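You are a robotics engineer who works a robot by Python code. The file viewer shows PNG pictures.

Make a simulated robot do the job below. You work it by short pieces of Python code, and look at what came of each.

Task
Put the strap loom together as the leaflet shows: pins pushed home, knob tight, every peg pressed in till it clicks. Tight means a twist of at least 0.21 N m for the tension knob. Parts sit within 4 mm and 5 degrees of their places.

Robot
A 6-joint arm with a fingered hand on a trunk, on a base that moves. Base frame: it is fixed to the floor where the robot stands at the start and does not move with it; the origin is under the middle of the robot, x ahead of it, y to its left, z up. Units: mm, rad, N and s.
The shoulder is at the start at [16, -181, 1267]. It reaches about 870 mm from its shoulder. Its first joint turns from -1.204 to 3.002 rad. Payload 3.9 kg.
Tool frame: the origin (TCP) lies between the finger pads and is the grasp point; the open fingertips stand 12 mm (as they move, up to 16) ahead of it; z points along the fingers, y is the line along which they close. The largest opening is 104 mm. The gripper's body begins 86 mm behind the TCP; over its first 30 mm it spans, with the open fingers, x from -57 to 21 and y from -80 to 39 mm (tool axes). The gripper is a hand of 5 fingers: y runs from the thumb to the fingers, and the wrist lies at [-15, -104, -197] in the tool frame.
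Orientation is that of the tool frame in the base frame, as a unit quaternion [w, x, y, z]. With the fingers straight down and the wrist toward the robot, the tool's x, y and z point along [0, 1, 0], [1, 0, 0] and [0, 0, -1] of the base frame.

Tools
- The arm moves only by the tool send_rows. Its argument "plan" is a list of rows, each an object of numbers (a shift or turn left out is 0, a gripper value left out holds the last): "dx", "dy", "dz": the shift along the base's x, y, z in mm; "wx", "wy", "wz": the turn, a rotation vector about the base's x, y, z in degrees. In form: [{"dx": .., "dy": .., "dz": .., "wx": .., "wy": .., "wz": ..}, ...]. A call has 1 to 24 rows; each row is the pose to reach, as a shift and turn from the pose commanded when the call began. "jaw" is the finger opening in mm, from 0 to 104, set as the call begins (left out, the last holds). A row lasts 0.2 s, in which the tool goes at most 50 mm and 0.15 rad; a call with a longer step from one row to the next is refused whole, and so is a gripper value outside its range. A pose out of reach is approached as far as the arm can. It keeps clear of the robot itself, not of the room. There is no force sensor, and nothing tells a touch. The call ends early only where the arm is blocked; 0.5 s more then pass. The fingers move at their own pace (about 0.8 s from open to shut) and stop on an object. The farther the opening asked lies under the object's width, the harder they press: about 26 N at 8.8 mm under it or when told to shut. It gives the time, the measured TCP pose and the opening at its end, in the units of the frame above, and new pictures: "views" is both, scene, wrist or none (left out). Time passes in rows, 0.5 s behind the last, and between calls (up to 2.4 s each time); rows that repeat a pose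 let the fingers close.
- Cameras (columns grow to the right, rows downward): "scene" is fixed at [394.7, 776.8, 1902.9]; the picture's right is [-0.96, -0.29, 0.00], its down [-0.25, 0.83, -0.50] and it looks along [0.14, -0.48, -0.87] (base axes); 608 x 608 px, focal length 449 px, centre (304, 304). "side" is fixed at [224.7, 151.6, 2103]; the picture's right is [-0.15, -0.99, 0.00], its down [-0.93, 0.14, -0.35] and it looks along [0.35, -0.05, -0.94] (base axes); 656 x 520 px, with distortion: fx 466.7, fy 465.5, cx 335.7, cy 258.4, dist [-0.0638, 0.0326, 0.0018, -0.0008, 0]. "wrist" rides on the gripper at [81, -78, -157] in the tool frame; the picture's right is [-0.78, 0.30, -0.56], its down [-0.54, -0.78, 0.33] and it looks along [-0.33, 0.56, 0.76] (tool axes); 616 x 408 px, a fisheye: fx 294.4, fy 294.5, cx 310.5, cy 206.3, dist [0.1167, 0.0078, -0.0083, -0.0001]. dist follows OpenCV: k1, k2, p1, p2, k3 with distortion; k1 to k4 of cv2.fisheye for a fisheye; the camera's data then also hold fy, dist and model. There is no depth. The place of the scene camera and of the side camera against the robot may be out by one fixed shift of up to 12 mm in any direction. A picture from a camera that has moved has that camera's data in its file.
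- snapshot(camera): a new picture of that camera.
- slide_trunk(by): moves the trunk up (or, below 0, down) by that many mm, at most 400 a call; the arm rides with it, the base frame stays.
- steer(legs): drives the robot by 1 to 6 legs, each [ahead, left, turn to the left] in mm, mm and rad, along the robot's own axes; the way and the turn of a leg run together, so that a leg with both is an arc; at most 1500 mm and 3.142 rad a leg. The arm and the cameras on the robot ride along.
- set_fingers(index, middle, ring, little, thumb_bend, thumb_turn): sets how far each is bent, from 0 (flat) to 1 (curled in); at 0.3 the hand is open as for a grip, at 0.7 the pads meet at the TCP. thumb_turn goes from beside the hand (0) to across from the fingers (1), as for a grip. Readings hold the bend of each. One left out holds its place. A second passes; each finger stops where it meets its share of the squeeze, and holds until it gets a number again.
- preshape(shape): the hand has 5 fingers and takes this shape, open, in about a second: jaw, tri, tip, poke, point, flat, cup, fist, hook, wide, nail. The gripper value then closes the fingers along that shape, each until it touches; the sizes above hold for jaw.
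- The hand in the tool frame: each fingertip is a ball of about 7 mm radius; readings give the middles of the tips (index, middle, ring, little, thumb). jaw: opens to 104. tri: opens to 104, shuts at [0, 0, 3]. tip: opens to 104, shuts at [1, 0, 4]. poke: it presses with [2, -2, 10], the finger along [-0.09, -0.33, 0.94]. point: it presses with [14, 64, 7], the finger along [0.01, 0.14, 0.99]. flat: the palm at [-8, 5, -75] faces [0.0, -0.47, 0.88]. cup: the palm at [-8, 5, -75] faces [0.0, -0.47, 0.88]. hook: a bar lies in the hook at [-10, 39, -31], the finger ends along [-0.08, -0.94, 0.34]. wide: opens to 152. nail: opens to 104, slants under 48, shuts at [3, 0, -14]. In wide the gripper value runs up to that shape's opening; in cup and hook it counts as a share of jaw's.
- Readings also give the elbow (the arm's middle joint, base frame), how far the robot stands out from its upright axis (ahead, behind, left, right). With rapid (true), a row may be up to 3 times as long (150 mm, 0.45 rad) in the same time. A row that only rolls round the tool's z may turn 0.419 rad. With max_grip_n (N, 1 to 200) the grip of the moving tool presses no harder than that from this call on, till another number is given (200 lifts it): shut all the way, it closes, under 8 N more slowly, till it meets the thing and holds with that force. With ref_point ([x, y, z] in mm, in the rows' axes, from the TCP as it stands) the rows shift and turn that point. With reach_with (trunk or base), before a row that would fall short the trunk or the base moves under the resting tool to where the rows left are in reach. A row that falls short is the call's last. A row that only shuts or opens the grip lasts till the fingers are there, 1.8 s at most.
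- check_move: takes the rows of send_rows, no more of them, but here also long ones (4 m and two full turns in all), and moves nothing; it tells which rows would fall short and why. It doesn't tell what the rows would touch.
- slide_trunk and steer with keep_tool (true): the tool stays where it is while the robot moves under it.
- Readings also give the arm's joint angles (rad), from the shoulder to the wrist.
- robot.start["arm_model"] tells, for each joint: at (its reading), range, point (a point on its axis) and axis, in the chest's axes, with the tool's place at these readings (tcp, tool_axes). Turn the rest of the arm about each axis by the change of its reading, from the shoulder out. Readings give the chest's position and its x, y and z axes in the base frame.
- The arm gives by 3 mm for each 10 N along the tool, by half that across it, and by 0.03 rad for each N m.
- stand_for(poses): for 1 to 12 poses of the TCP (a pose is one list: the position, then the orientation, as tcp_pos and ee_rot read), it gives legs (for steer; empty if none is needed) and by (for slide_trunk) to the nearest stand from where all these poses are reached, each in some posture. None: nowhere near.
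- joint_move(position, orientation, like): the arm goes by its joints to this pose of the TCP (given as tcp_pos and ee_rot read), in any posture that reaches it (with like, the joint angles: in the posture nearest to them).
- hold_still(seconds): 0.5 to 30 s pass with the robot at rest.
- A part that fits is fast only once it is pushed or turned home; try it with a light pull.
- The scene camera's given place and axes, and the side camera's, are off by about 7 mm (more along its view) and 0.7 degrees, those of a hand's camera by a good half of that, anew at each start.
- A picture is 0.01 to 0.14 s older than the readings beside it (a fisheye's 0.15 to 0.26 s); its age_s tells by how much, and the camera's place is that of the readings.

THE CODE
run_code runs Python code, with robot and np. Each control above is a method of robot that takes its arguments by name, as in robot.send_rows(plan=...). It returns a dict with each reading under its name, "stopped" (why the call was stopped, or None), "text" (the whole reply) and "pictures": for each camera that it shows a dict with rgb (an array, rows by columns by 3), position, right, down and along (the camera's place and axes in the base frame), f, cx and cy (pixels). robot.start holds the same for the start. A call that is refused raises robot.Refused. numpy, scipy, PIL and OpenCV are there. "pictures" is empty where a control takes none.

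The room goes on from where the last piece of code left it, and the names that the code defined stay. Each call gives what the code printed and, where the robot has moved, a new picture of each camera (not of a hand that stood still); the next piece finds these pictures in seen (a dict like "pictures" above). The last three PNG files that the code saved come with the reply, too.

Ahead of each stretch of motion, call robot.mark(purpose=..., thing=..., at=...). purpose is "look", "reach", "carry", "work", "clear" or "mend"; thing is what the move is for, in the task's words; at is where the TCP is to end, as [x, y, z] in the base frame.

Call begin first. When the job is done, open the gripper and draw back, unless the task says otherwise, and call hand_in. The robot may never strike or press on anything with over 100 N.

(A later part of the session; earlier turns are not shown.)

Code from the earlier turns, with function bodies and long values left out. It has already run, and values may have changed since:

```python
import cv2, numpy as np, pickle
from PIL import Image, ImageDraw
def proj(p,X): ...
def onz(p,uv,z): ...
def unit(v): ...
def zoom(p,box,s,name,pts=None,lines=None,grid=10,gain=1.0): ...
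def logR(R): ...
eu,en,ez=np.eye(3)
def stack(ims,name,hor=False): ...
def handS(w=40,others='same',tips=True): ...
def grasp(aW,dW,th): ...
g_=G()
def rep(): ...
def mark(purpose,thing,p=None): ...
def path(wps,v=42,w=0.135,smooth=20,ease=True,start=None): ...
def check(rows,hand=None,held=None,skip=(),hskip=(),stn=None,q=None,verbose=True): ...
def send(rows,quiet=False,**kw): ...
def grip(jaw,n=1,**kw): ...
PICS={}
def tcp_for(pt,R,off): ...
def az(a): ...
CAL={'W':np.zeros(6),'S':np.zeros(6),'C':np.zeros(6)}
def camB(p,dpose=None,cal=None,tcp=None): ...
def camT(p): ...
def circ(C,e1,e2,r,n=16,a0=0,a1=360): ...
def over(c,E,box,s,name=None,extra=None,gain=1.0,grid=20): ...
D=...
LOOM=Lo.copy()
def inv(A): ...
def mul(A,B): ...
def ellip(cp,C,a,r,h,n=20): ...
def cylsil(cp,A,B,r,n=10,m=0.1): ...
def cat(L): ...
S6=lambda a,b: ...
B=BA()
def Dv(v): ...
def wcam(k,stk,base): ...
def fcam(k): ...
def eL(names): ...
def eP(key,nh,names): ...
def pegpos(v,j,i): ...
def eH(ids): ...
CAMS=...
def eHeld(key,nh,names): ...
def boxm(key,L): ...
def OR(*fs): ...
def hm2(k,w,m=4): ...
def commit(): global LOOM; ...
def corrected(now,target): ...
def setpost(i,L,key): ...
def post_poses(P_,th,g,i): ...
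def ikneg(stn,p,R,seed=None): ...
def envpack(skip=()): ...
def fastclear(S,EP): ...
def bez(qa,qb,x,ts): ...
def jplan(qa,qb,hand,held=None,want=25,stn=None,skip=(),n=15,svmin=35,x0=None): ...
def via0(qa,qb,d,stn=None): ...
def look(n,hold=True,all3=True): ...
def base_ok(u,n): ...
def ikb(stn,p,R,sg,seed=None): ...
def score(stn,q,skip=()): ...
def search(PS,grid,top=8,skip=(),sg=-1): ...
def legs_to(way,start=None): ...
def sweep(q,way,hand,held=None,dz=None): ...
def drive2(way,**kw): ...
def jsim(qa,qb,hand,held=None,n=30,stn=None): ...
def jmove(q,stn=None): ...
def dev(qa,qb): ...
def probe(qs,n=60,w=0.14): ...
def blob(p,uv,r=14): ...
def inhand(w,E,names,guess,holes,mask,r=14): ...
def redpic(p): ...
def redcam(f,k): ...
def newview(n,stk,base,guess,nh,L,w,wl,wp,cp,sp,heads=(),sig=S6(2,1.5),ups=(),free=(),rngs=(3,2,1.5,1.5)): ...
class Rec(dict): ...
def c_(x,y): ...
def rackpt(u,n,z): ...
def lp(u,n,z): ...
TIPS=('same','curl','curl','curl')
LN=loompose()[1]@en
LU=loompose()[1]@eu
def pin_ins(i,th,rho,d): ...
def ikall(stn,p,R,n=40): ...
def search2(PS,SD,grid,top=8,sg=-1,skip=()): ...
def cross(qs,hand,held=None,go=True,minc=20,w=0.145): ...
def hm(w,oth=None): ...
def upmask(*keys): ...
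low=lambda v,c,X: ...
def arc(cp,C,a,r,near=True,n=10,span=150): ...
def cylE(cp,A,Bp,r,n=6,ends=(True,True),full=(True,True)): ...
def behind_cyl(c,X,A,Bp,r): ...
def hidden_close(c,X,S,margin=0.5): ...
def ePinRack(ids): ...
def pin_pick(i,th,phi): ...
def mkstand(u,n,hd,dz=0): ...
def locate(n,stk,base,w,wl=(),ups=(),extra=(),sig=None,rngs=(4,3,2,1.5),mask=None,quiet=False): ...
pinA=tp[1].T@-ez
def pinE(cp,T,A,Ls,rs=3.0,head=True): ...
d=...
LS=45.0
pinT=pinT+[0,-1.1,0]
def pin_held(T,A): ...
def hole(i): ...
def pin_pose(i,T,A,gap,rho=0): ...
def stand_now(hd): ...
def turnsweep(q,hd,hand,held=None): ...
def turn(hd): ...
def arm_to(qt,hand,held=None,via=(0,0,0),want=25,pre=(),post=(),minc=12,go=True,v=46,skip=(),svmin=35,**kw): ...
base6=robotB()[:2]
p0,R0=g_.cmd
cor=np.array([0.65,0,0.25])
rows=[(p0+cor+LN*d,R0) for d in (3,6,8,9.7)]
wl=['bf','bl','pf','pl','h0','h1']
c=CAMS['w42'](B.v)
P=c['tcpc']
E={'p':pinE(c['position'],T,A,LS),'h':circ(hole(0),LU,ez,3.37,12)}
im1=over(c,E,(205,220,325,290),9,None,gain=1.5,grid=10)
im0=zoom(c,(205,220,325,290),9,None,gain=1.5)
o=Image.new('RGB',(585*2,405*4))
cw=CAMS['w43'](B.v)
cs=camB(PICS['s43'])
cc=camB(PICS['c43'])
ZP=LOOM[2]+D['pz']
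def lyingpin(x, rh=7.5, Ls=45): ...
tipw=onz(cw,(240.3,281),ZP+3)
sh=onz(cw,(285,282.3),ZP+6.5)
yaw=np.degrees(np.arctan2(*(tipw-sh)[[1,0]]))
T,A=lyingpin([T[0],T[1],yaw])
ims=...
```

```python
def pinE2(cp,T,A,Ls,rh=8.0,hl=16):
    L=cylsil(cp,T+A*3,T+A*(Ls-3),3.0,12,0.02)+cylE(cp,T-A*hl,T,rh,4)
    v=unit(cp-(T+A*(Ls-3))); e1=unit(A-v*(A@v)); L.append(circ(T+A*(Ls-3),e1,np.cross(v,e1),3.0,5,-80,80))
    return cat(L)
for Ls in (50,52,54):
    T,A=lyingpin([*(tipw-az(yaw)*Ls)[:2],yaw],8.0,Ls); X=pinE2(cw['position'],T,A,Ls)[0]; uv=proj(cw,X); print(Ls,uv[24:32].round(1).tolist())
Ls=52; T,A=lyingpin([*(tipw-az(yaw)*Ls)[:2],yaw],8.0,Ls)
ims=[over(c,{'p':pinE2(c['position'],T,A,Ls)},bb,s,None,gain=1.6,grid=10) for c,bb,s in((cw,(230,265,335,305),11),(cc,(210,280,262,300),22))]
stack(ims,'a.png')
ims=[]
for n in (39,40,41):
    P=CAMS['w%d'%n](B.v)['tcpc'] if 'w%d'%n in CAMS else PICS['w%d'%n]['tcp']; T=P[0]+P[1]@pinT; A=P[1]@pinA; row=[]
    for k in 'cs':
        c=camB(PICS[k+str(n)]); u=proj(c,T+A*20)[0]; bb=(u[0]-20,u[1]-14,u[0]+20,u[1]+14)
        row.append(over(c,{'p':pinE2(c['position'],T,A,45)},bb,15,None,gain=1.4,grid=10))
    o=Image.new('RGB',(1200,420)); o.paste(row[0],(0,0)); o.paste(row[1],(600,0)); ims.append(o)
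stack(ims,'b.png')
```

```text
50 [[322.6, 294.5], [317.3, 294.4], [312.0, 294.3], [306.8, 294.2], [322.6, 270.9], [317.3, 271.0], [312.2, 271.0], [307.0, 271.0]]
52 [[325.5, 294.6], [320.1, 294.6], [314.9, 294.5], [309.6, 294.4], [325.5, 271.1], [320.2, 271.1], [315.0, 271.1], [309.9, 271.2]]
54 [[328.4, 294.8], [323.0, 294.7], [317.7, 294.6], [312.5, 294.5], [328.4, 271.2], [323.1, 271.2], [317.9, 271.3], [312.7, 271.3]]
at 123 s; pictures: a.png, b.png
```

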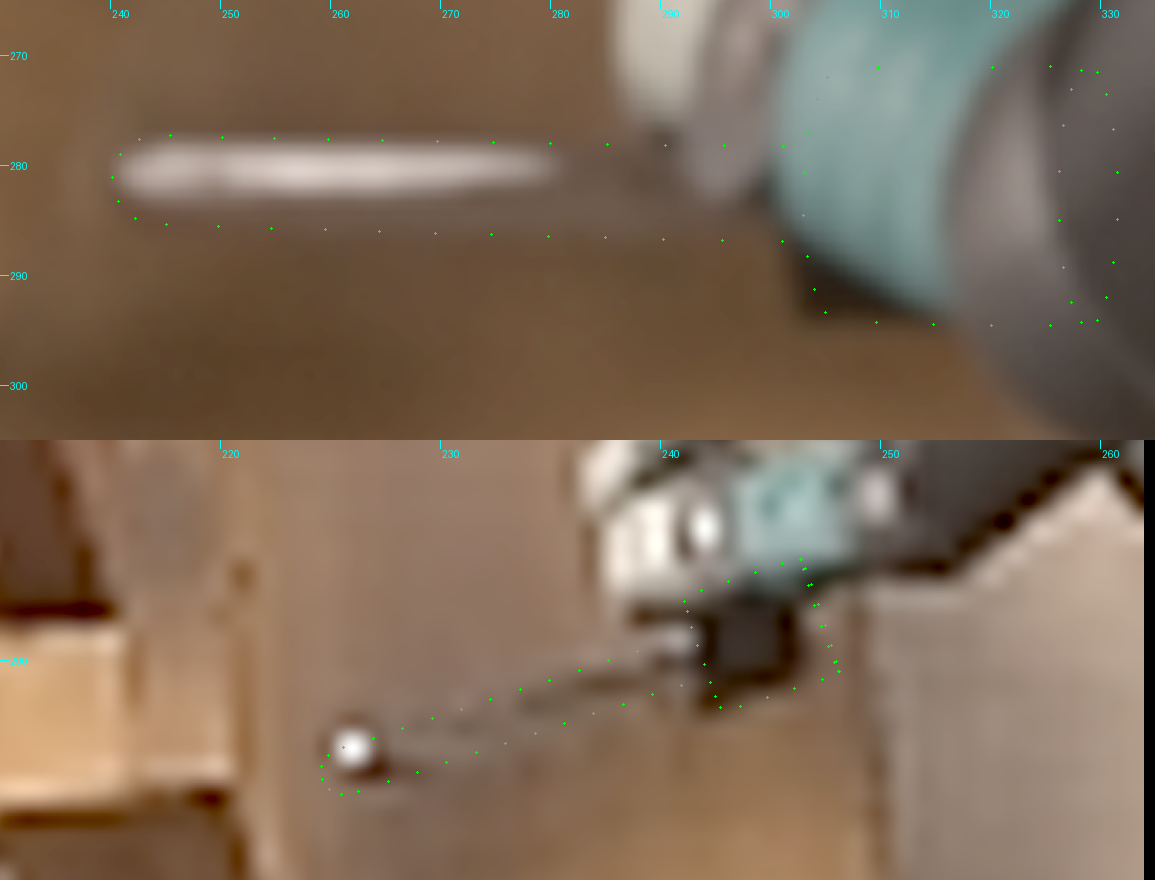

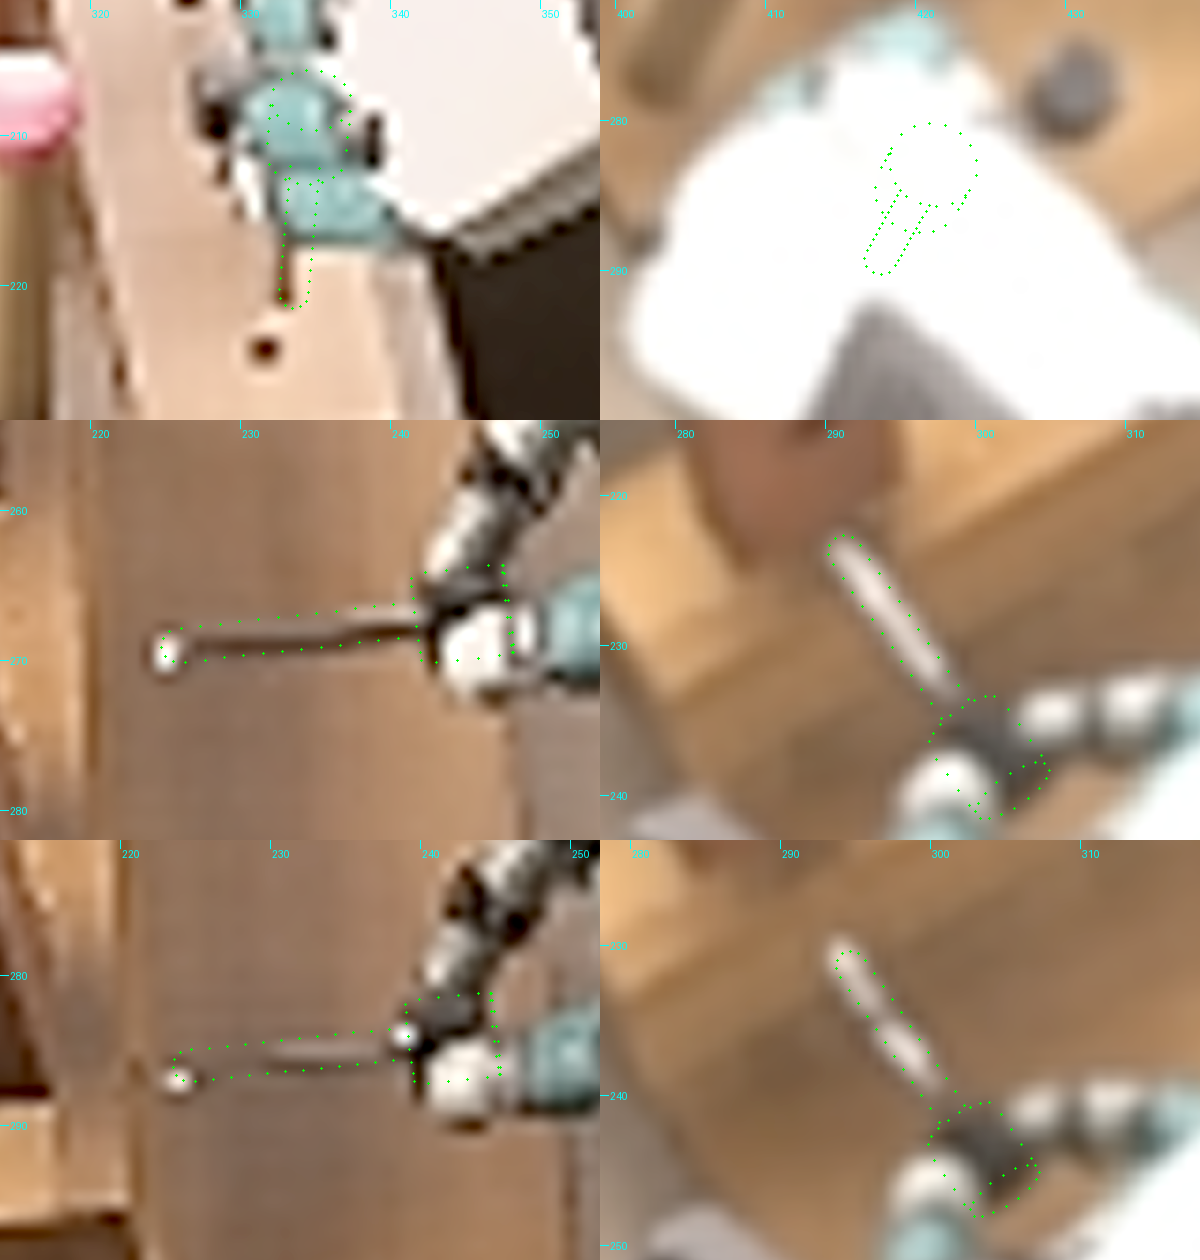

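```python
Ls=50; Tl,Al=lyingpin([*(tipw-az(yaw)*Ls)[:2],yaw],7.8,Ls); print(Tl,Al)
def lie_grasp(T,A,back=8.0,th=45):
    d=unit(-ez-A*(-ez@A)); R=grasp(A,d,th); return tcp_for(T-A*back,R,[1.0,-0.5,3.2]),R
now=CAMS['w43'](B.v)['tcpc']; G=lie_grasp(Tl,Al); pre=(G[0]+ez*9,G[1])
hand=handS(28,list(TIPS))
tgt=corrected(now,pre); rows=path([(tgt[0]+ez*8,tgt[1]),tgt],v=9,w=0.07,smooth=4); check(rows,hand,skip=('pin1',))
check([corrected(now,G)],hand,skip=('pin1',))
mark('mend','pin',G[0]); send(rows,jaw=28); look(44)
tp,names=locate(44,'st6',base6,28,wl,['uM','uL','uS']); cw=CAMS['w44'](B.v)
u=proj(cw,Tl)[0]; bb=(u[0]-70,u[1]-28,u[0]+40,u[1]+22)
stack([zoom(cw,bb,11,None,gain=1.6),over(cw,{'p':pinE2(cw['position'],Tl,Al,Ls,7.8,14)},bb,11,None,gain=1.6,grid=10)],'a.png')
```

```text
[168.61 763.74 804.76] [-0.19  0.98 -0.1 ]
rows=5 ikerr=0.0 marg=0.25 sv=-93..-89 dq=0.09 arm=(24.6, 'table', 0) hand=(9.7, 'plate', 90, 4) held=(1000000000.0,) qend=[ 0.61 -0.13  1.5  -0.61 -1.2   1.51]
rows=1 ikerr=0.0 marg=0.27 sv=-92..-92 dq=0.26 arm=(21.0, 'table', 0) hand=(0.7, 'plate', 90, 0) held=(1000000000.0,) qend=[ 0.6  -0.13  1.48 -0.62 -1.18  1.53]
t=124.1 tcp=[171.9 751.2 814.6] err=[ 1.5 -2.7 -1.6] [ 0.65 -0.22 -0.07]deg open=25.8 q=[ 0.6  -0.13  1.51 -0.62 -1.2   1.51] stop=None
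w44L:113/0.29 w44m:28/0.20 w44y:31/0.19 w44l:20/0.23 w44x:16/0.17 w44s:13/0.41 w44z:15/0.28
w44 tcp [170.7 752.2 815.4] -cmd [ 0.3 -1.8 -0.8] [ 0.6  -0.14 -0.08] sd [0.09 0.15 0.14]
at 125 s; pictures: scene, wrist, side, a.png
```

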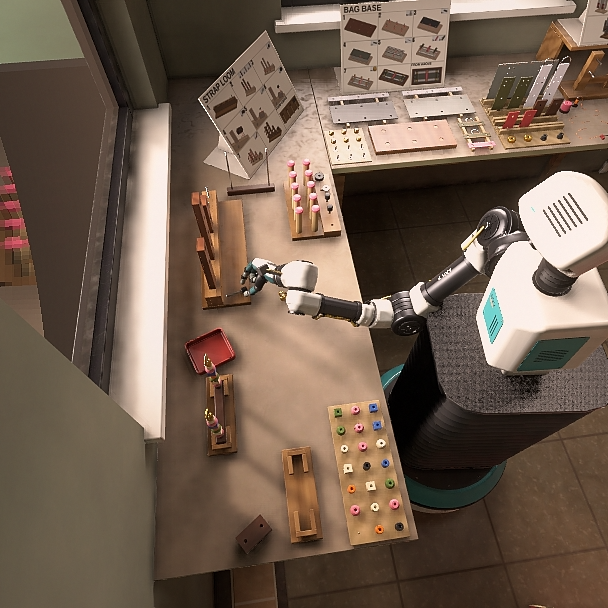

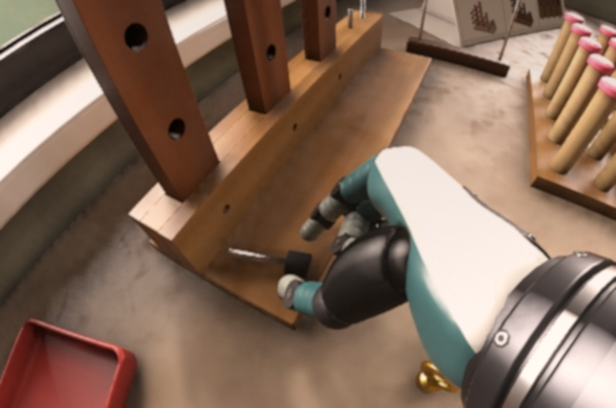

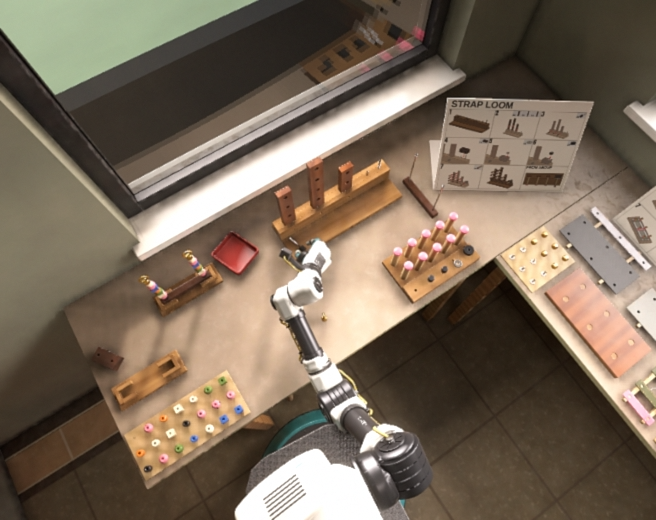

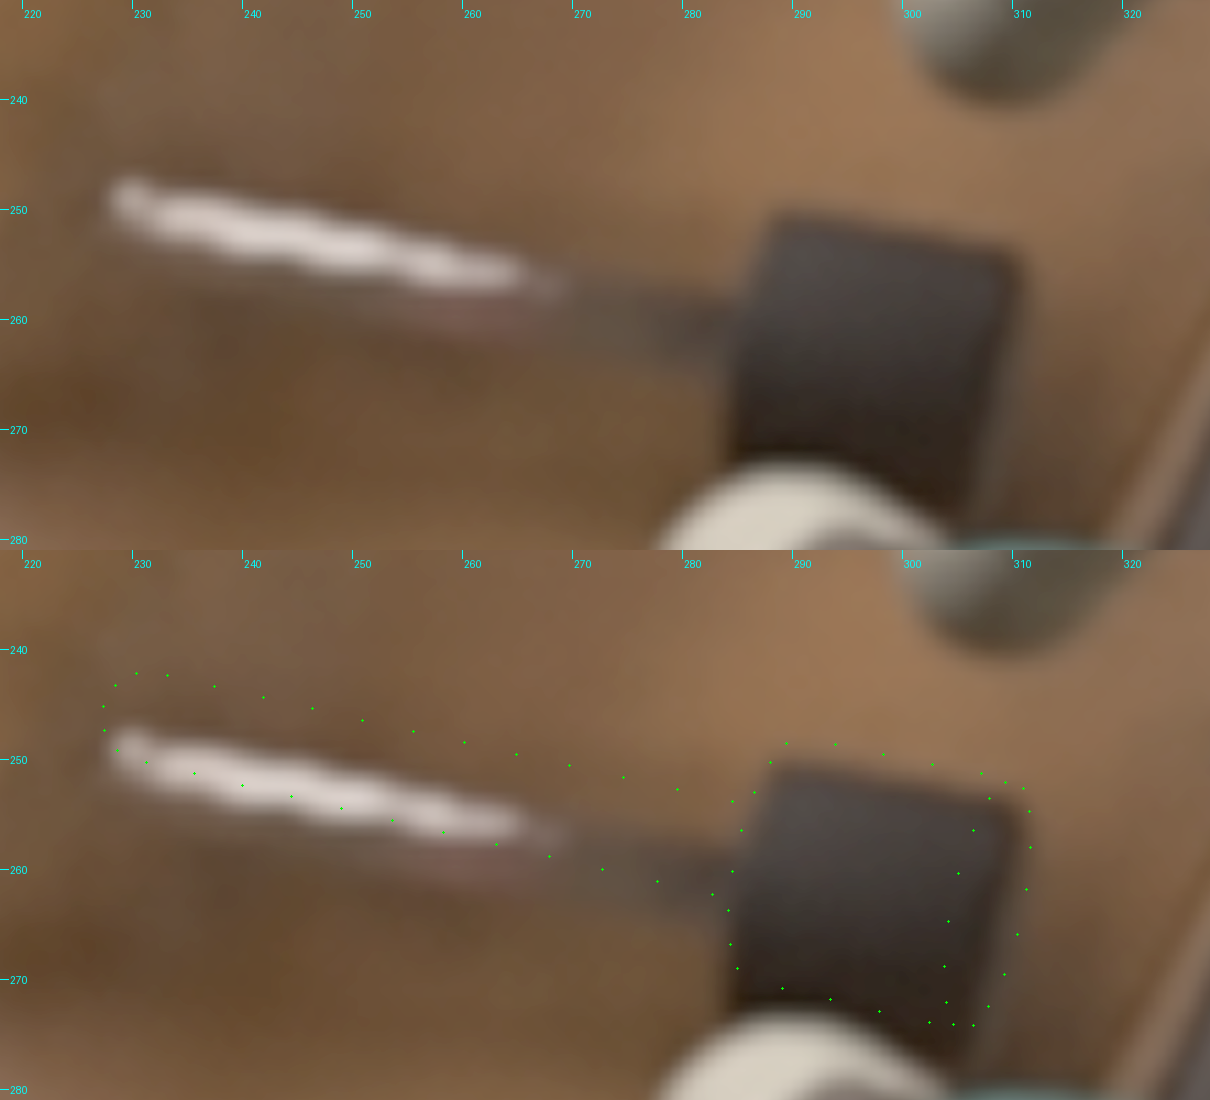

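```python
look(45,hold=False); tp,names=locate(45,'st6',base6,28,wl,['uM','uL','uS']); cw=CAMS['w45'](B.v)
d=np.abs(PICS['w45']['rgb'].astype(int)-PICS['w44']['rgb'])[240:285,220:320].sum(2); print(d.max(),d.mean(),g_.r['time'],robot.snapshot(camera='wrist')['time'])
def level(x,rh): return np.array([x[0],x[1],ZP+rh]),az(x[2])
rh=8.0
tipw=onz(cw,(226.8,250.3),ZP+rh); sh=onz(cw,(280,261.5),ZP+rh); yaw=np.degrees(np.arctan2(*(tipw-sh)[[1,0]])); print(tipw,sh,yaw)
ims=[zoom(cw,bb,11,None,gain=1.6)]
for Ls in (47,):
    Tl,Al=level([*(tipw-az(yaw)*Ls)[:2],yaw],rh); ims.append(over(cw,{'p':pinE2(cw['position'],Tl,Al,Ls,rh,16)},bb,11,None,gain=1.6,grid=10))
stack(ims,'a.png')
ims=[]
for k in 'cs':
    c=camB(PICS[k+'45']); u=proj(c,Tl+Al*20)[0]; b2=(u[0]-20,u[1]-14,u[0]+20,u[1]+14); ims.append(over(c,{'p':pinE2(c['position'],Tl,Al,Ls)},b2,15,None,gain=1.4,grid=10))
stack(ims,'b.png',hor=True)
```

```text
w45L:108/0.28 w45m:28/0.17 w45y:32/0.15 w45l:18/0.20 w45x:16/0.17 w45s:13/0.43 w45z:16/0.31
w45 tcp [170.7 752.2 815.4] -cmd [ 0.3 -1.8 -0.7] [ 0.6  -0.13 -0.08] sd [0.09 0.15 0.14]
Traceback (most recent call last):
  File "code120", line 2, in <module>
    d=np.abs(PICS['w45']['rgb'].astype(int)-PICS['w44']['rgb'])[240:285,220:320].sum(2); print(d.max(),d.mean(),g_.r['time'],robot.snapshot(camera='wrist')['time'])
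                                                                                                                             ~~~~~~~~~~~~~~~~~~~~~~~~~~~~~~^^^^^^^^
KeyError: 'time'
at 125 s; pictures: none, as the robot has not moved
```

```python
print(d.max(),d.mean(),g_.r['time'])
def level(x,rh): return np.array([x[0],x[1],ZP+rh]),az(x[2])
rh=8.0
tipw=onz(cw,(226.8,250.3),ZP+rh); sh=onz(cw,(280,261.5),ZP+rh); yaw=np.degrees(np.arctan2(*(tipw-sh)[[1,0]])); print(tipw,sh,yaw)
ims=[zoom(cw,bb,11,None,gain=1.6)]
for Ls in (47,):
    Tl,Al=level([*(tipw-az(yaw)*Ls)[:2],yaw],rh); ims.append(over(cw,{'p':pinE2(cw['position'],Tl,Al,Ls,rh,16)},bb,11,None,gain=1.6,grid=10))
stack(ims,'a.png')
ims=[]
for k in 'cs':
    c=camB(PICS[k+'45']); u=proj(c,Tl+Al*20)[0]; b2=(u[0]-20,u[1]-14,u[0]+20,u[1]+14); ims.append(over(c,{'p':pinE2(c['position'],Tl,Al,Ls)},b2,15,None,gain=1.4,grid=10))
stack(ims,'b.png',hor=True)
```

```text
26 8.059111111111111 124.8
[153.7  807.57 804.96] [164.18 768.24 804.96] 104.91841499466352
at 125 s; pictures: a.png, b.png
```

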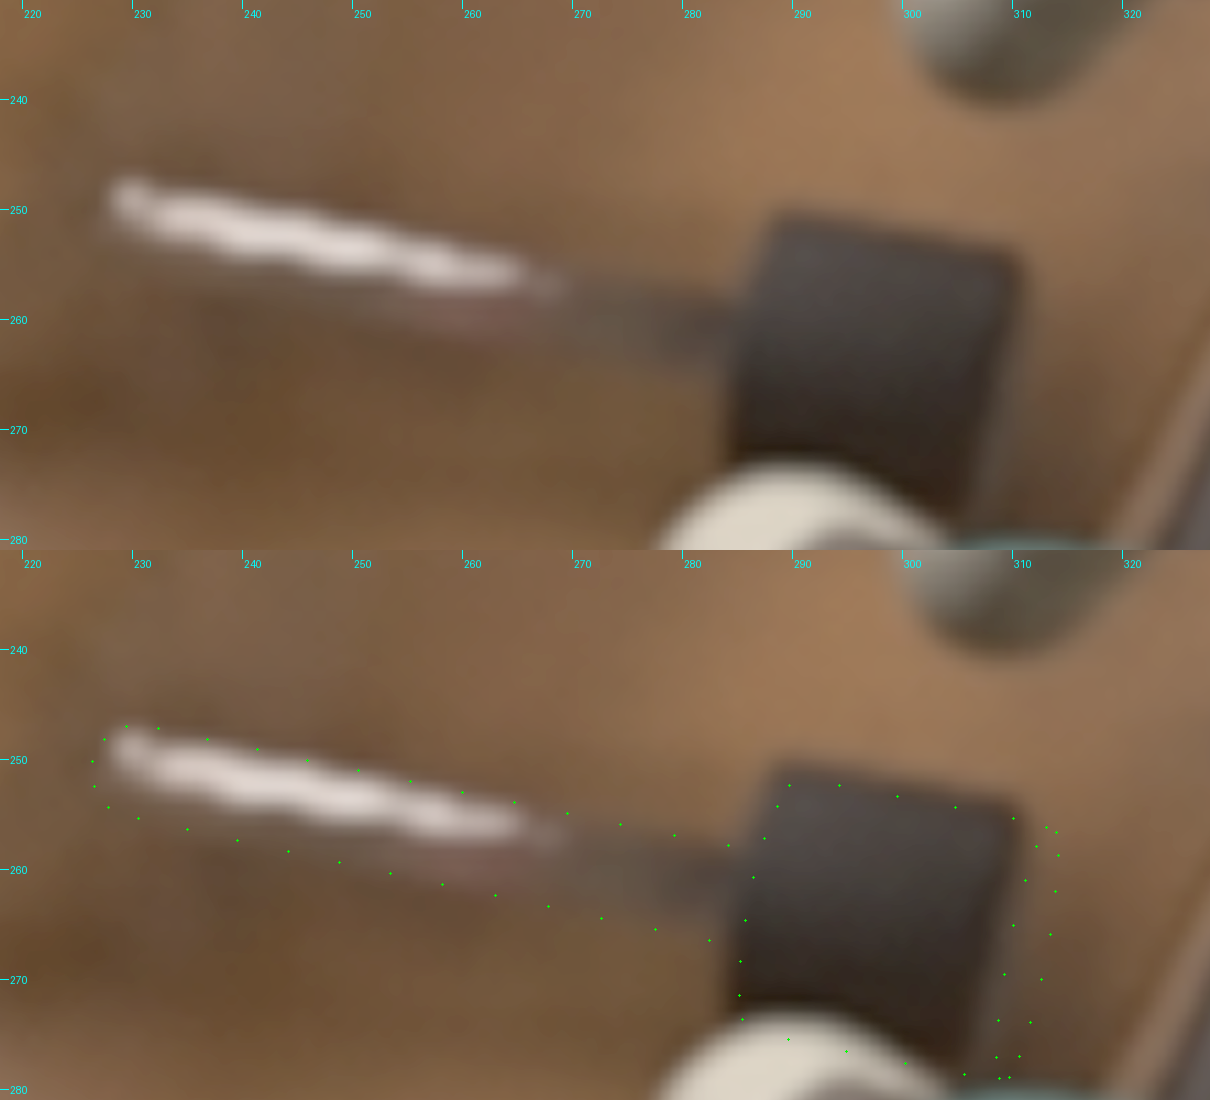

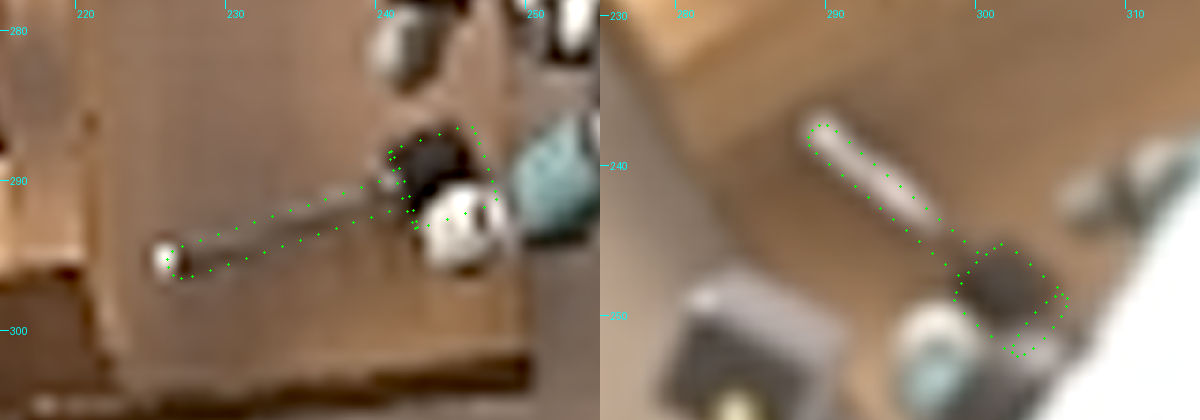

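```python
print('W',B.v['W'][:3],np.degrees(B.v['W'][3:]),CAL['W'][:3]); print(g_.r['fingertips'])
def ball(c,C,r=7,n=24): return ellip(c['position'],np.array(C,float),ez,r,r,n)
ims=[]
for k,tips in (('w45',[[0,20,4.1],[0.3,-21,4.0]]),('w41',[[1.5,11.7,3.5],[0.5,-12,2.6]]),('w43',[[2,6.3,4.3],[0.3,-6.4,3.3]])):
    c=camT(PICS[k]); ims.append(over(c,{'a':ball(c,tips[0]),'b':ball(c,tips[1])},(265,205,345,305),6.5,None,gain=1.5,grid=10))
stack(ims,'a.png',hor=True)
print([(k,PICS[k]['tips'][[0,4],1].round(0).tolist()) for k in PICS if k[0]=='w' and 'tips' in PICS[k]])
```

```text
W [-2.57 -0.48 -0.68] [ 0.11 -0.33  0.11] [-2.57 -0.48 -0.68]
[[0.1, 20.7, 4.1], [-8.6, -3.3, -46.7], [-25.4, -7.1, -55.5], [-36.0, -8.0, -61.9], [-0.4, -22.4, 3.1]]
[('w0', [58.0, -59.0]), ('w1', [58.0, -59.0]), ('w2', [35.0, -36.0]), ('w3', [35.0, -36.0]), ('w4', [24.0, -29.0]), ('w5', [23.0, -26.0]), ('w6', [22.0, -26.0]), ('w7', [22.0, -26.0]), ('w8', [22.0, -26.0]), ('w9', [23.0, -26.0]), ('w10', [23.0, -26.0]), ('w11', [36.0, -36.0]), ('w12', [36.0, -36.0]), ('w13', [36.0, -36.0]), ('w14', [23.0, -25.0]), ('w15', [24.0, -25.0]), ('w16', [23.0, -26.0]), ('w17', [23.0, -26.0]), ('w18', [23.0, -26.0]), ('w19', [23.0, -26.0]), ('w20', [23.0, -26.0]), ('w21', [23.0, -26.0]), ('w22', [34.0, -35.0]), ('w23', [34.0, -35.0]), ('w24', [23.0, -26.0]), ('w25', [23.0, -26.0]), ('w26', [23.0, -26.0]), ('w27', [23.0, -26.0]), ('w28', [23.0, -26.0]), ('w29', [22.0, -26.0]), ('w30', [22.0, -26.0]), ('w31', [24.0, -26.0]), ('w32', [24.0, -26.0]), ('w33', [24.0, -26.0]), ('w34', [59.0, -58.0]), ('w35', [59.0, -58.0]), ('w36', [20.0, -22.0]), ('w37', [20.0, -22.0]), ('w38', [12.0, -11.0]), ('w39', [12.0, -11.0]), ('w40', [11.0, -12.0]), ('w41', [12.0, -13.0]), ('w42', [6.0, -6.0]), ('w43', [6.0, -6.0]), ('w44',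 [21.0, -22.0]), ('w45', [21.0, -22.0])]
at 125 s; pictures: a.png
```

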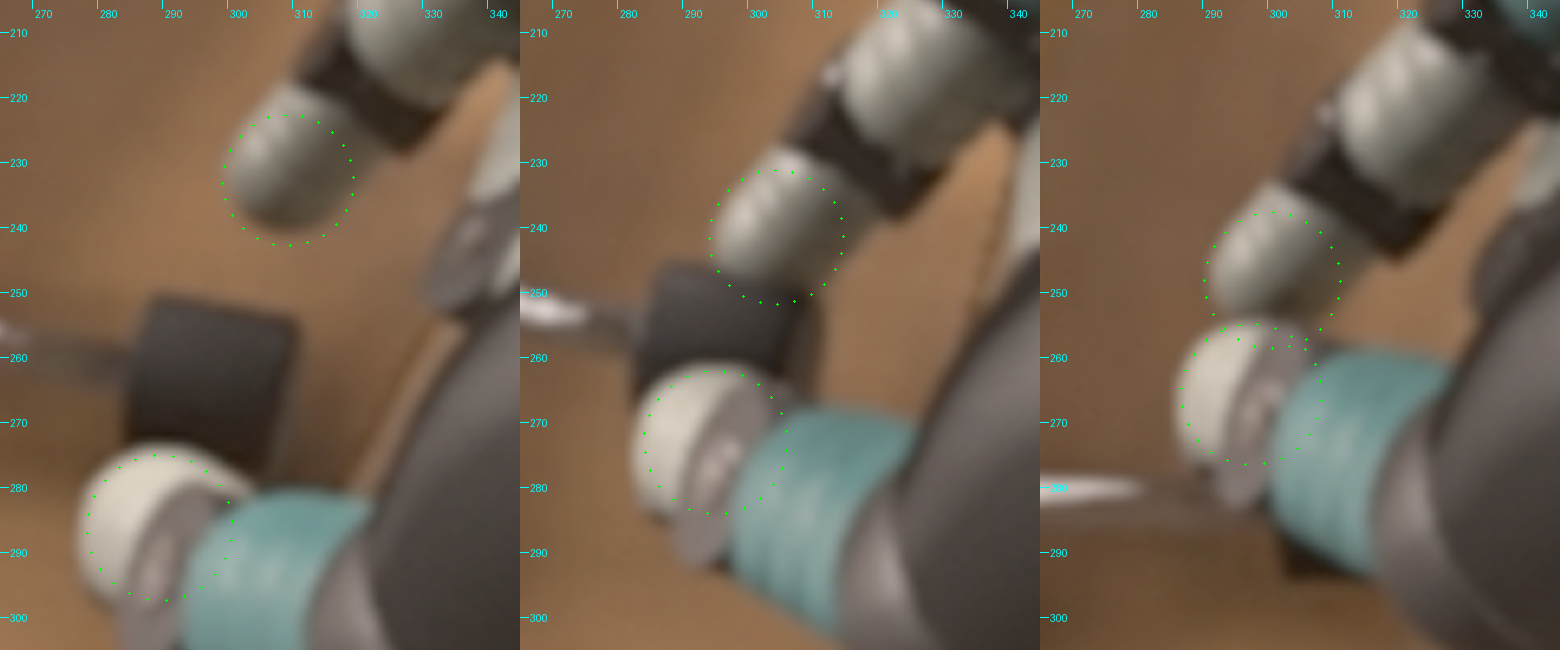

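```python
RH=8.1
tipw=onz(cw,(227,249.6),ZP+RH); Tl=onz(cw,(285.9,261.8),ZP+RH); Al=unit(tipw-Tl); print(Tl,Al,np.linalg.norm(tipw-Tl),np.degrees(np.arctan2(Al[1],Al[0])))
def lie_grasp(T,A,back=8.0,th=45):
    d=unit(-ez-A*(-ez@A)); R=grasp(A,d,th); return tcp_for(T-A*back,R,[1.0,-0.3,3.0]),R
now=cw['tcpc']; G=lie_grasp(Tl,Al,8.5); tgt=corrected(now,G); print(G[0],now[0])
rows=path([tgt],v=6,w=0.06,smooth=0); check(rows,hand,skip=('pin1',))
mark('mend','pin',G[0]); send(rows); look(46,all3=False)
tp,names=locate(46,'st6',base6,28,wl,['uM','uL','uS']); cw=CAMS['w46'](B.v); print('off',tp[0]-G[0],np.degrees(logR(tp[1]@G[1].T)))
u=proj(cw,Tl)[0]; bb=(u[0]-70,u[1]-28,u[0]+40,u[1]+22)
stack([zoom(cw,bb,11,None,gain=1.6),over(cw,{'p':pinE2(cw['position'],Tl,Al,45.5,RH,16)},bb,11,None,gain=1.6,grid=10)],'a.png')
```

```text
[165.82 764.43 805.06] [-0.26  0.97  0.  ] 44.83241209073381 105.01682762438334
[169.04 753.57 806.47] [170.7  752.2  815.43]
rows=3 ikerr=0.0 marg=0.28 sv=-91..-87 dq=0.06 arm=(11.5, 'table', 2) hand=(1.2, 'plate', 90, 2) held=(1000000000.0,) qend=[ 0.54 -0.1   1.54 -0.52 -1.07  1.51]
t=125.8 tcp=[171.7 753.5 807.5] err=[ 3.1 -1.7  0.1] [0.36 0.02 0.01]deg open=26.2 q=[ 0.54 -0.1   1.55 -0.53 -1.08  1.51] stop=None
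w46L:112/0.37 w46m:30/0.35 w46y:32/0.18 w46l:20/0.24 w46x:16/0.16 w46s:12/0.41 w46z:9/0.46
w46 tcp [169.  754.  808.1] -cmd [ 0.4 -1.2  0.7] [ 0.48 -0.05 -0.12] sd [0.1  0.18 0.15]
off [-0.01  0.43  1.63] [-0.13  0.03 -0.01]
at 126 s; pictures: scene, wrist, side, a.png
```

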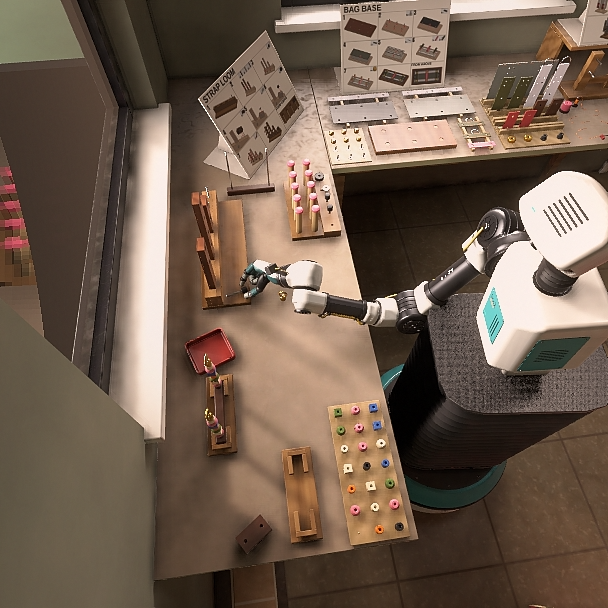

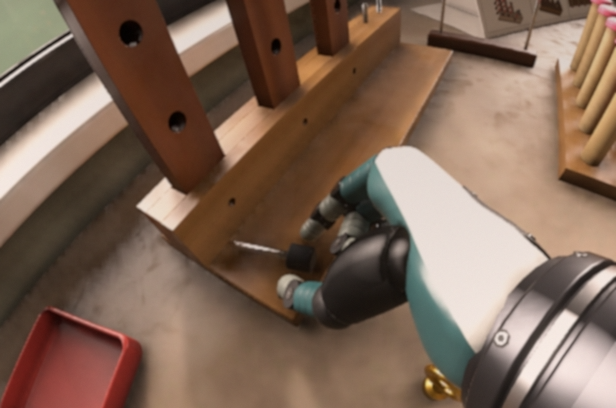

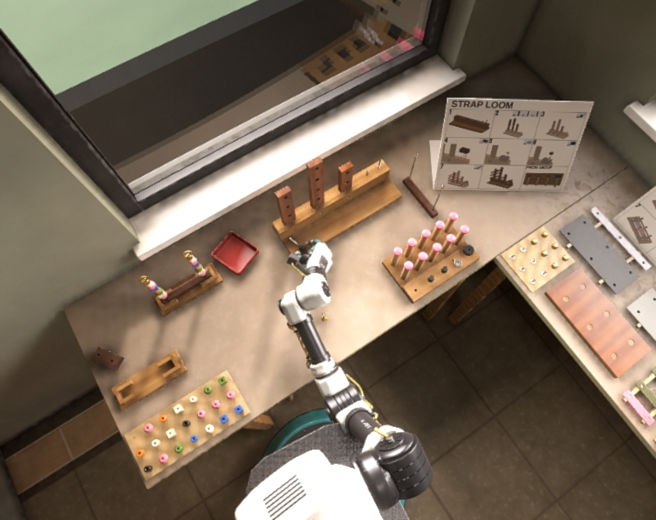

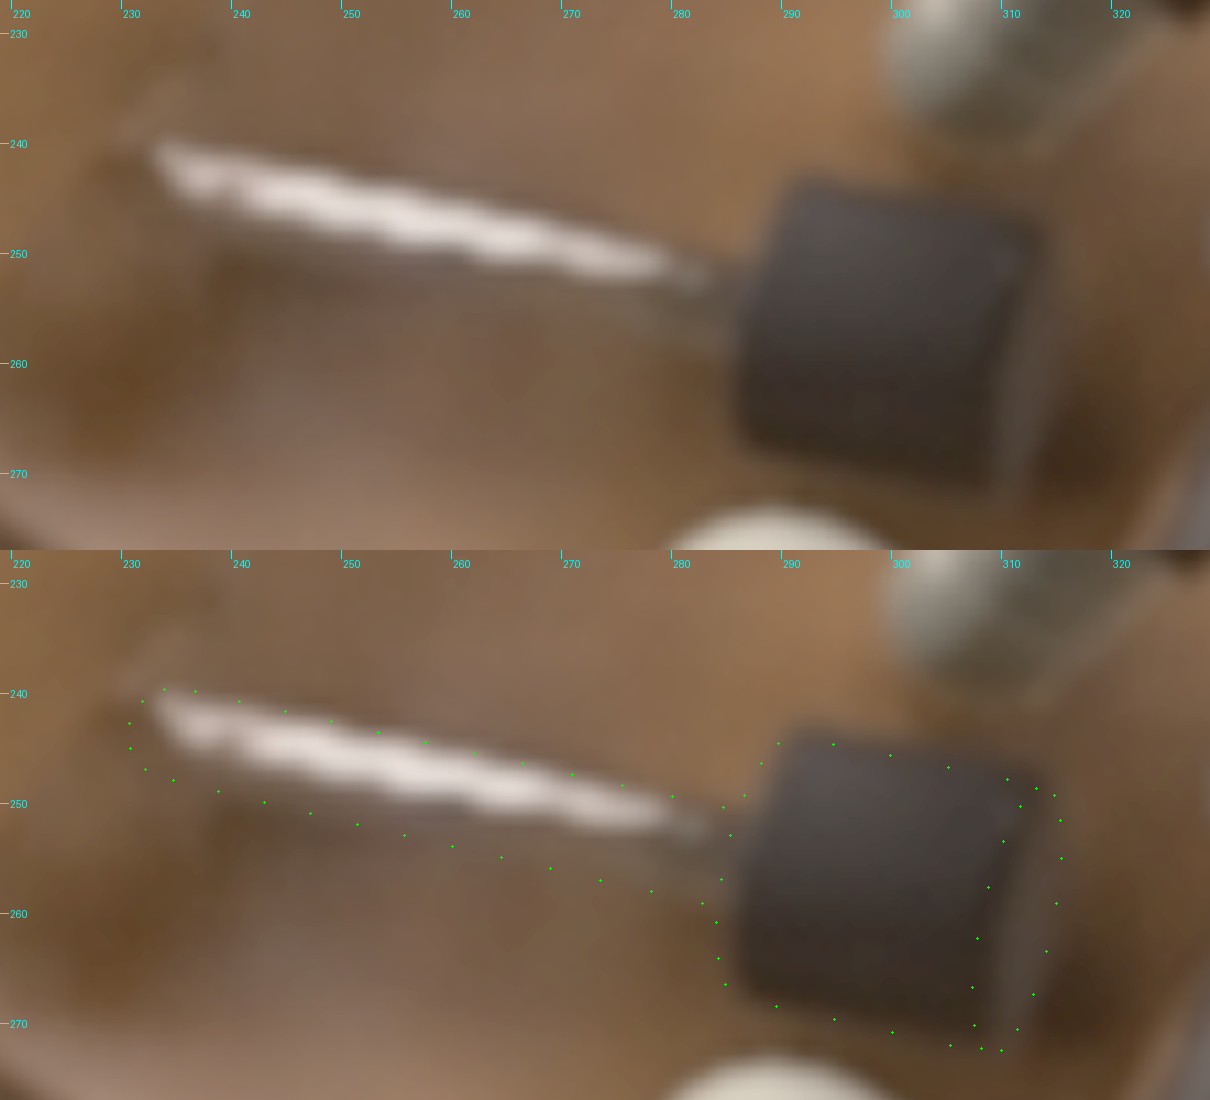

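```python
p0,R0=g_.cmd; send([(p0+np.array([0.2,-1.0,-1.4]),R0)]); grip(0,max_grip_n=10); look(47)
tp,names=locate(47,'st6',base6,14,wl,['uM','uL','uS']); cw=CAMS['w47'](B.v); print(g_.r['fingertips']); rep()
u=proj(cw,Tl)[0]; bb=(u[0]-70,u[1]-28,u[0]+40,u[1]+22)
stack([zoom(cw,bb,11,None,gain=1.6),over(cw,{'p':pinE2(cw['position'],Tl,Al,45.5,RH,16)},bb,11,None,gain=1.6,grid=10)],'a.png')
B.draw(names,(100,0,480,340),3.2,'b.png',gain=1.3)
```

```text
t=126.5 tcp=[171.7 753.5 807.4] err=[ 2.9 -0.7  1.4] [0.36 0.02 0.01]deg open=27.3 q=[ 0.54 -0.1   1.55 -0.53 -1.07  1.51] stop=None
t=127.3 tcp=[172.2 753.4 807.8] err=[ 3.4 -0.8  1.8] [ 0.67 -0.18 -0.21]deg open=10.4 q=[ 0.54 -0.1   1.55 -0.53 -1.07  1.51] stop=None
w47L:111/0.31 w47m:30/0.30 w47y:32/0.17 w47l:20/0.25 w47x:16/0.22 w47s:12/0.44 w47z:9/0.30
w47 tcp [169.8 754.1 808. ] -cmd [ 0.9 -0.2  2. ] [ 0.69 -0.11 -0.17] sd [0.09 0.17 0.14]
[[1.2, 12.6, 3.6], [-8.3, -3.1, -50.4], [-24.6, -6.9, -57.8], [-36.2, -8.3, -64.6], [1.5, -15.0, 2.8]]
t=127.8 tcp=[170.6 754.4 807.3] err=[1.7 0.1 1.3] [ 0.69  0.08 -0.23]deg open=12.5 q=[ 0.54 -0.1   1.55 -0.52 -1.07  1.51] stop=None
at 128 s; pictures: scene, wrist, side, a.png, b.png
```

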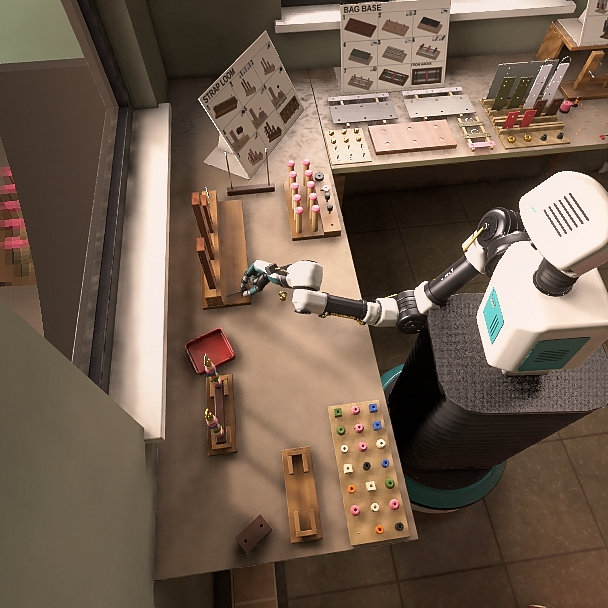

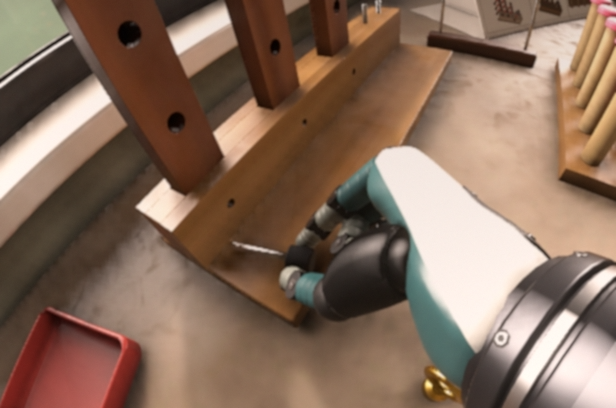

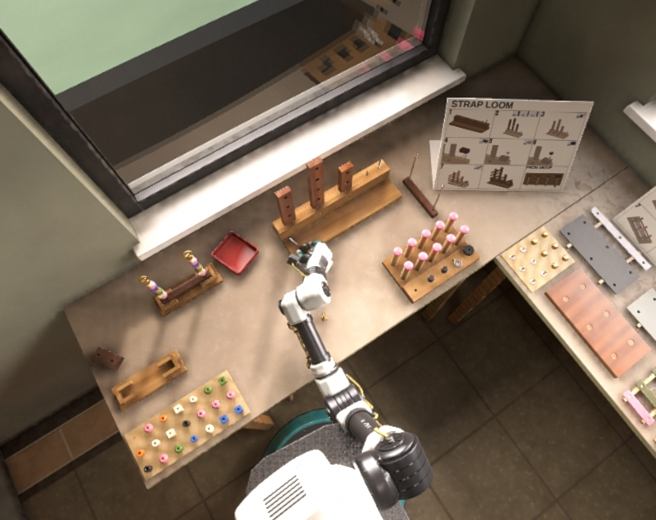

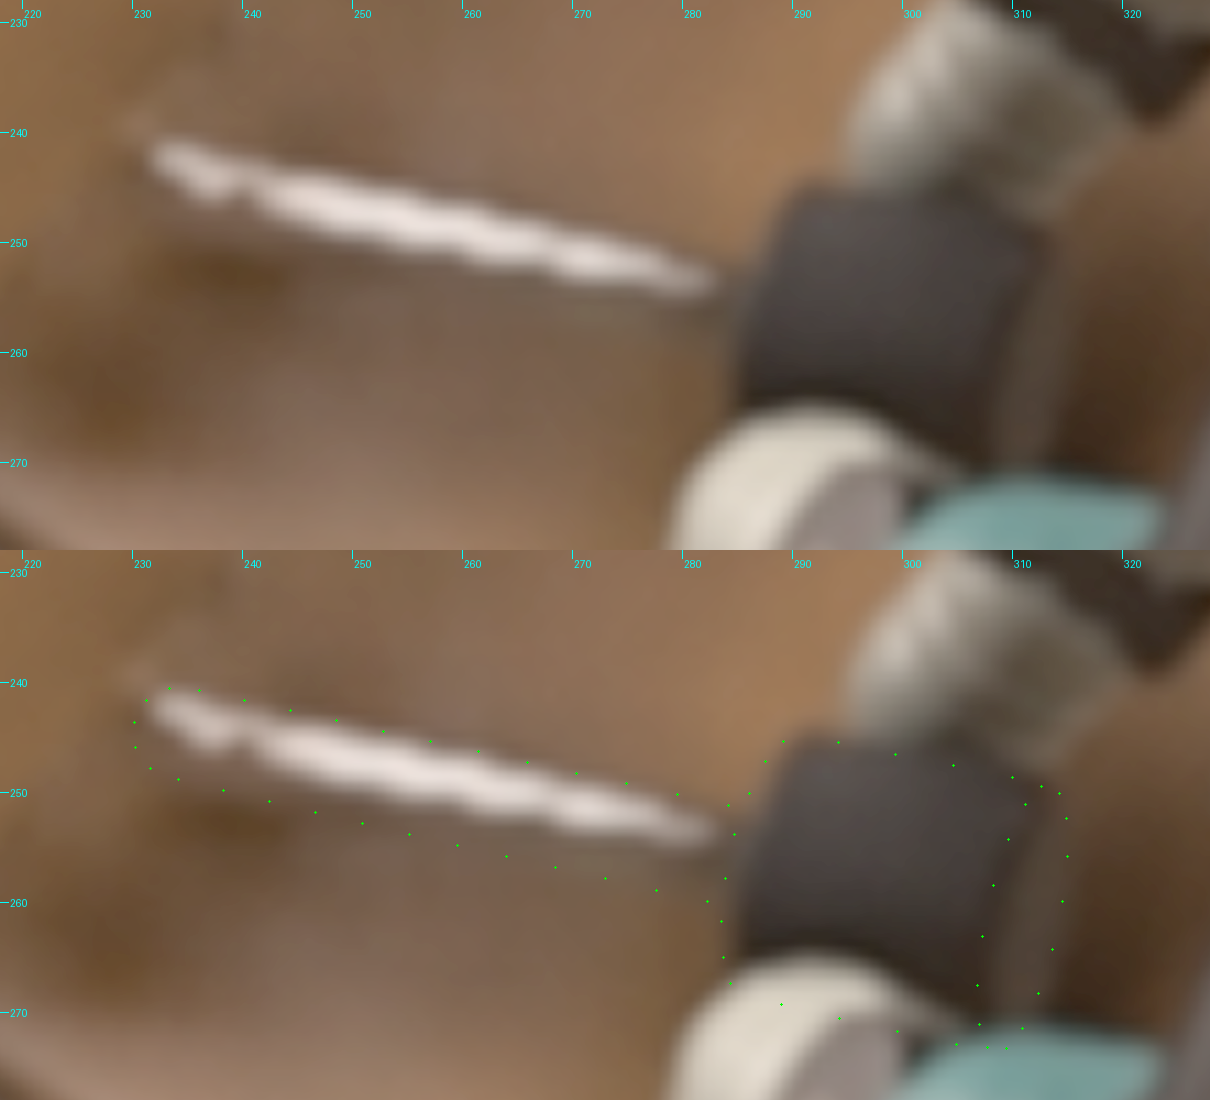

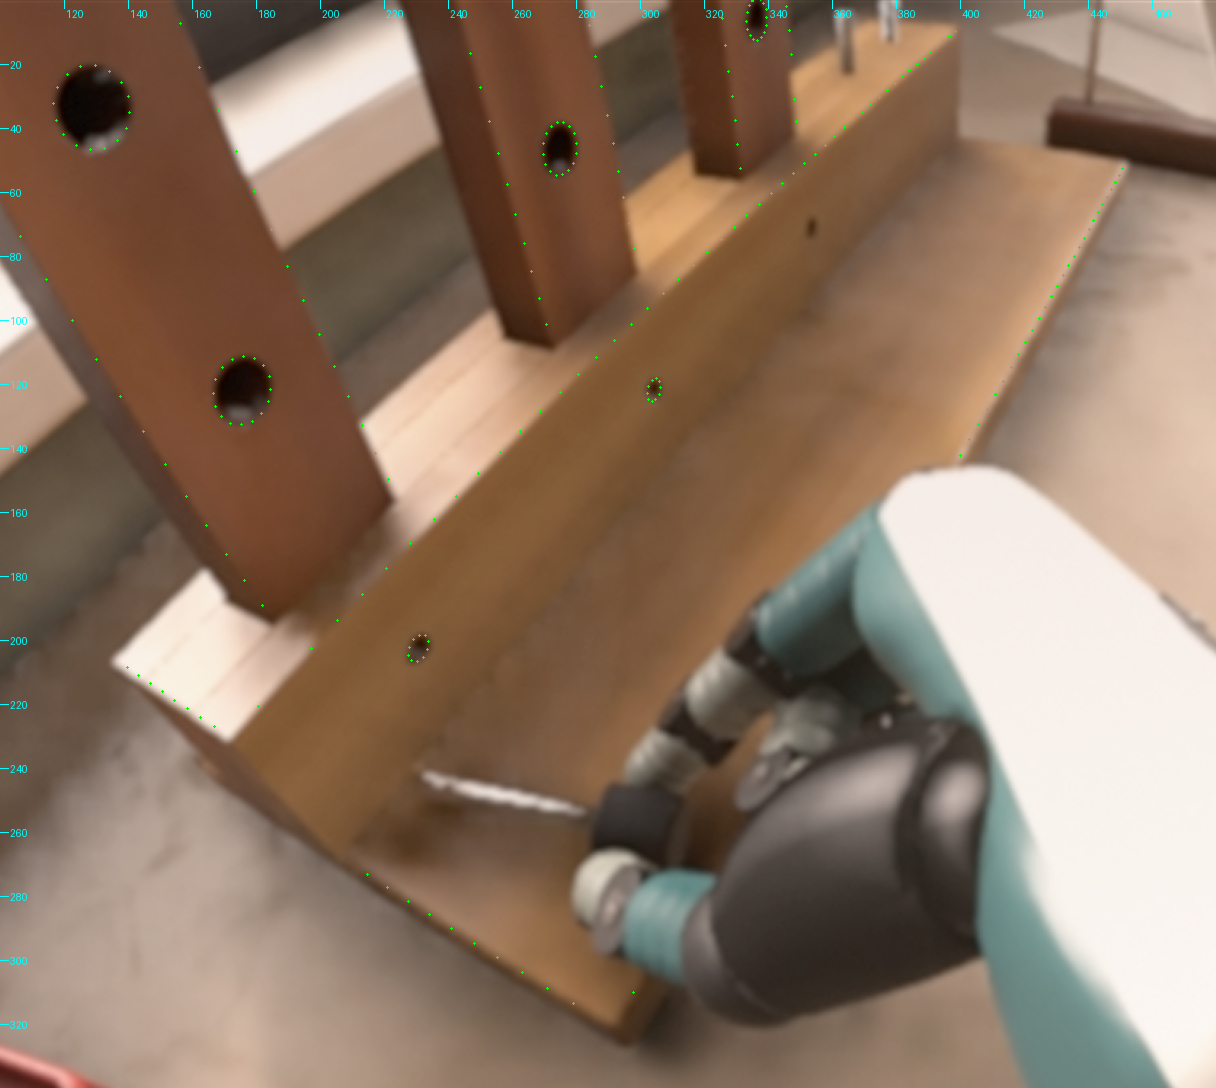

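```python
tipw=onz(cw,(231,245.8),ZP+RH); Tl=onz(cw,(289,256.9),ZP+RH); Al=unit(tipw-Tl); print(Tl,Al,np.linalg.norm(tipw-Tl))
now=cw['tcpc']; pinT=now[1].T@(Tl-now[0]); pinA=now[1].T@Al; LS=45.5; print(pinT,pinA)
hand=handS(12,list(TIPS)); held=pin_held(pinT,pinA)
tgt=pin_pose(0,pinT,pinA,4.0); p0,R0=g_.cmd
base_=mul(mul(tgt,inv(now)),g_.cmd); base_=(base_[0]+np.array([0,0,1.0]),base_[1])
rows=path([(p0+ez*9,R0),(base_[0]-LN*3,base_[1]),base_],v=8,w=0.07,smooth=4); check(rows,hand,held,skip=('pin1',))
mark('mend','pin',tgt[0]); send(rows); look(48)
def showpin(n,i=0,bb=(215,228,325,278),w=14,st=None,wl_=None,name='a.png'):
    tp,names=locate(n,*(st or ('st6',base6)),w,wl_ or wl,['uM','uL','uS']); c=CAMS['w%d'%n](B.v); P=c['tcpc']
    T=P[0]+P[1]@pinT; A=P[1]@pinA; print('A',A.round(3),'tip rel hole',T+A*LS-hole(i),'open',g_.r['opening'],np.array(g_.r['fingertips'])[[0,4]].tolist())
    stack([zoom(c,bb,11,None,gain=1.6),over(c,{'p':pinE2(c['position'],T,A,LS,RH,16),'h':circ(hole(i),LU,ez,3.37,12)},bb,11,None,gain=1.6,grid=10)],name); return c
cw=showpin(48)
```

```text
[165.88 764.04 805.06] [-0.29  0.96  0.  ] 44.995792287802495
[ 5.46 -1.2   9.58] [ 0.71 -0.03  0.71]
rows=7 ikerr=0.0 marg=0.23 sv=-89..-87 dq=0.07 arm=(12.6, 'table', 0) hand=(3.9, 'plate', 90, 0) held=(0.0, 'plate', 0) qend=[ 0.63 -0.17  1.41 -0.82 -1.19  1.81]
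t=129.5 tcp=[179.3 757.  823.9] err=[ 3.2 -1.6 -1.3] [ 0.07 -0.19  0.01]deg open=12.8 q=[ 0.62 -0.17  1.42 -0.82 -1.19  1.8 ] stop=None
w48L:116/0.31 w48m:36/0.20 w48y:32/0.22 w48l:26/0.26 w48x:28/0.15 w48s:19/0.20 w48z:16/0.26
w48 tcp [177.  757.2 824.1] -cmd [ 1.  -1.4 -1.1] [ 0.12 -0.16  0.04] sd [0.09 0.13 0.13]
A [-0.01  1.   -0.01] tip rel hole [ 0.03 -5.01 -2.53] open 12.8 [[0.4, 13.0, 3.7], [0.4, -15.6, 3.4]]
at 130 s; pictures: scene, wrist, side, a.png
```

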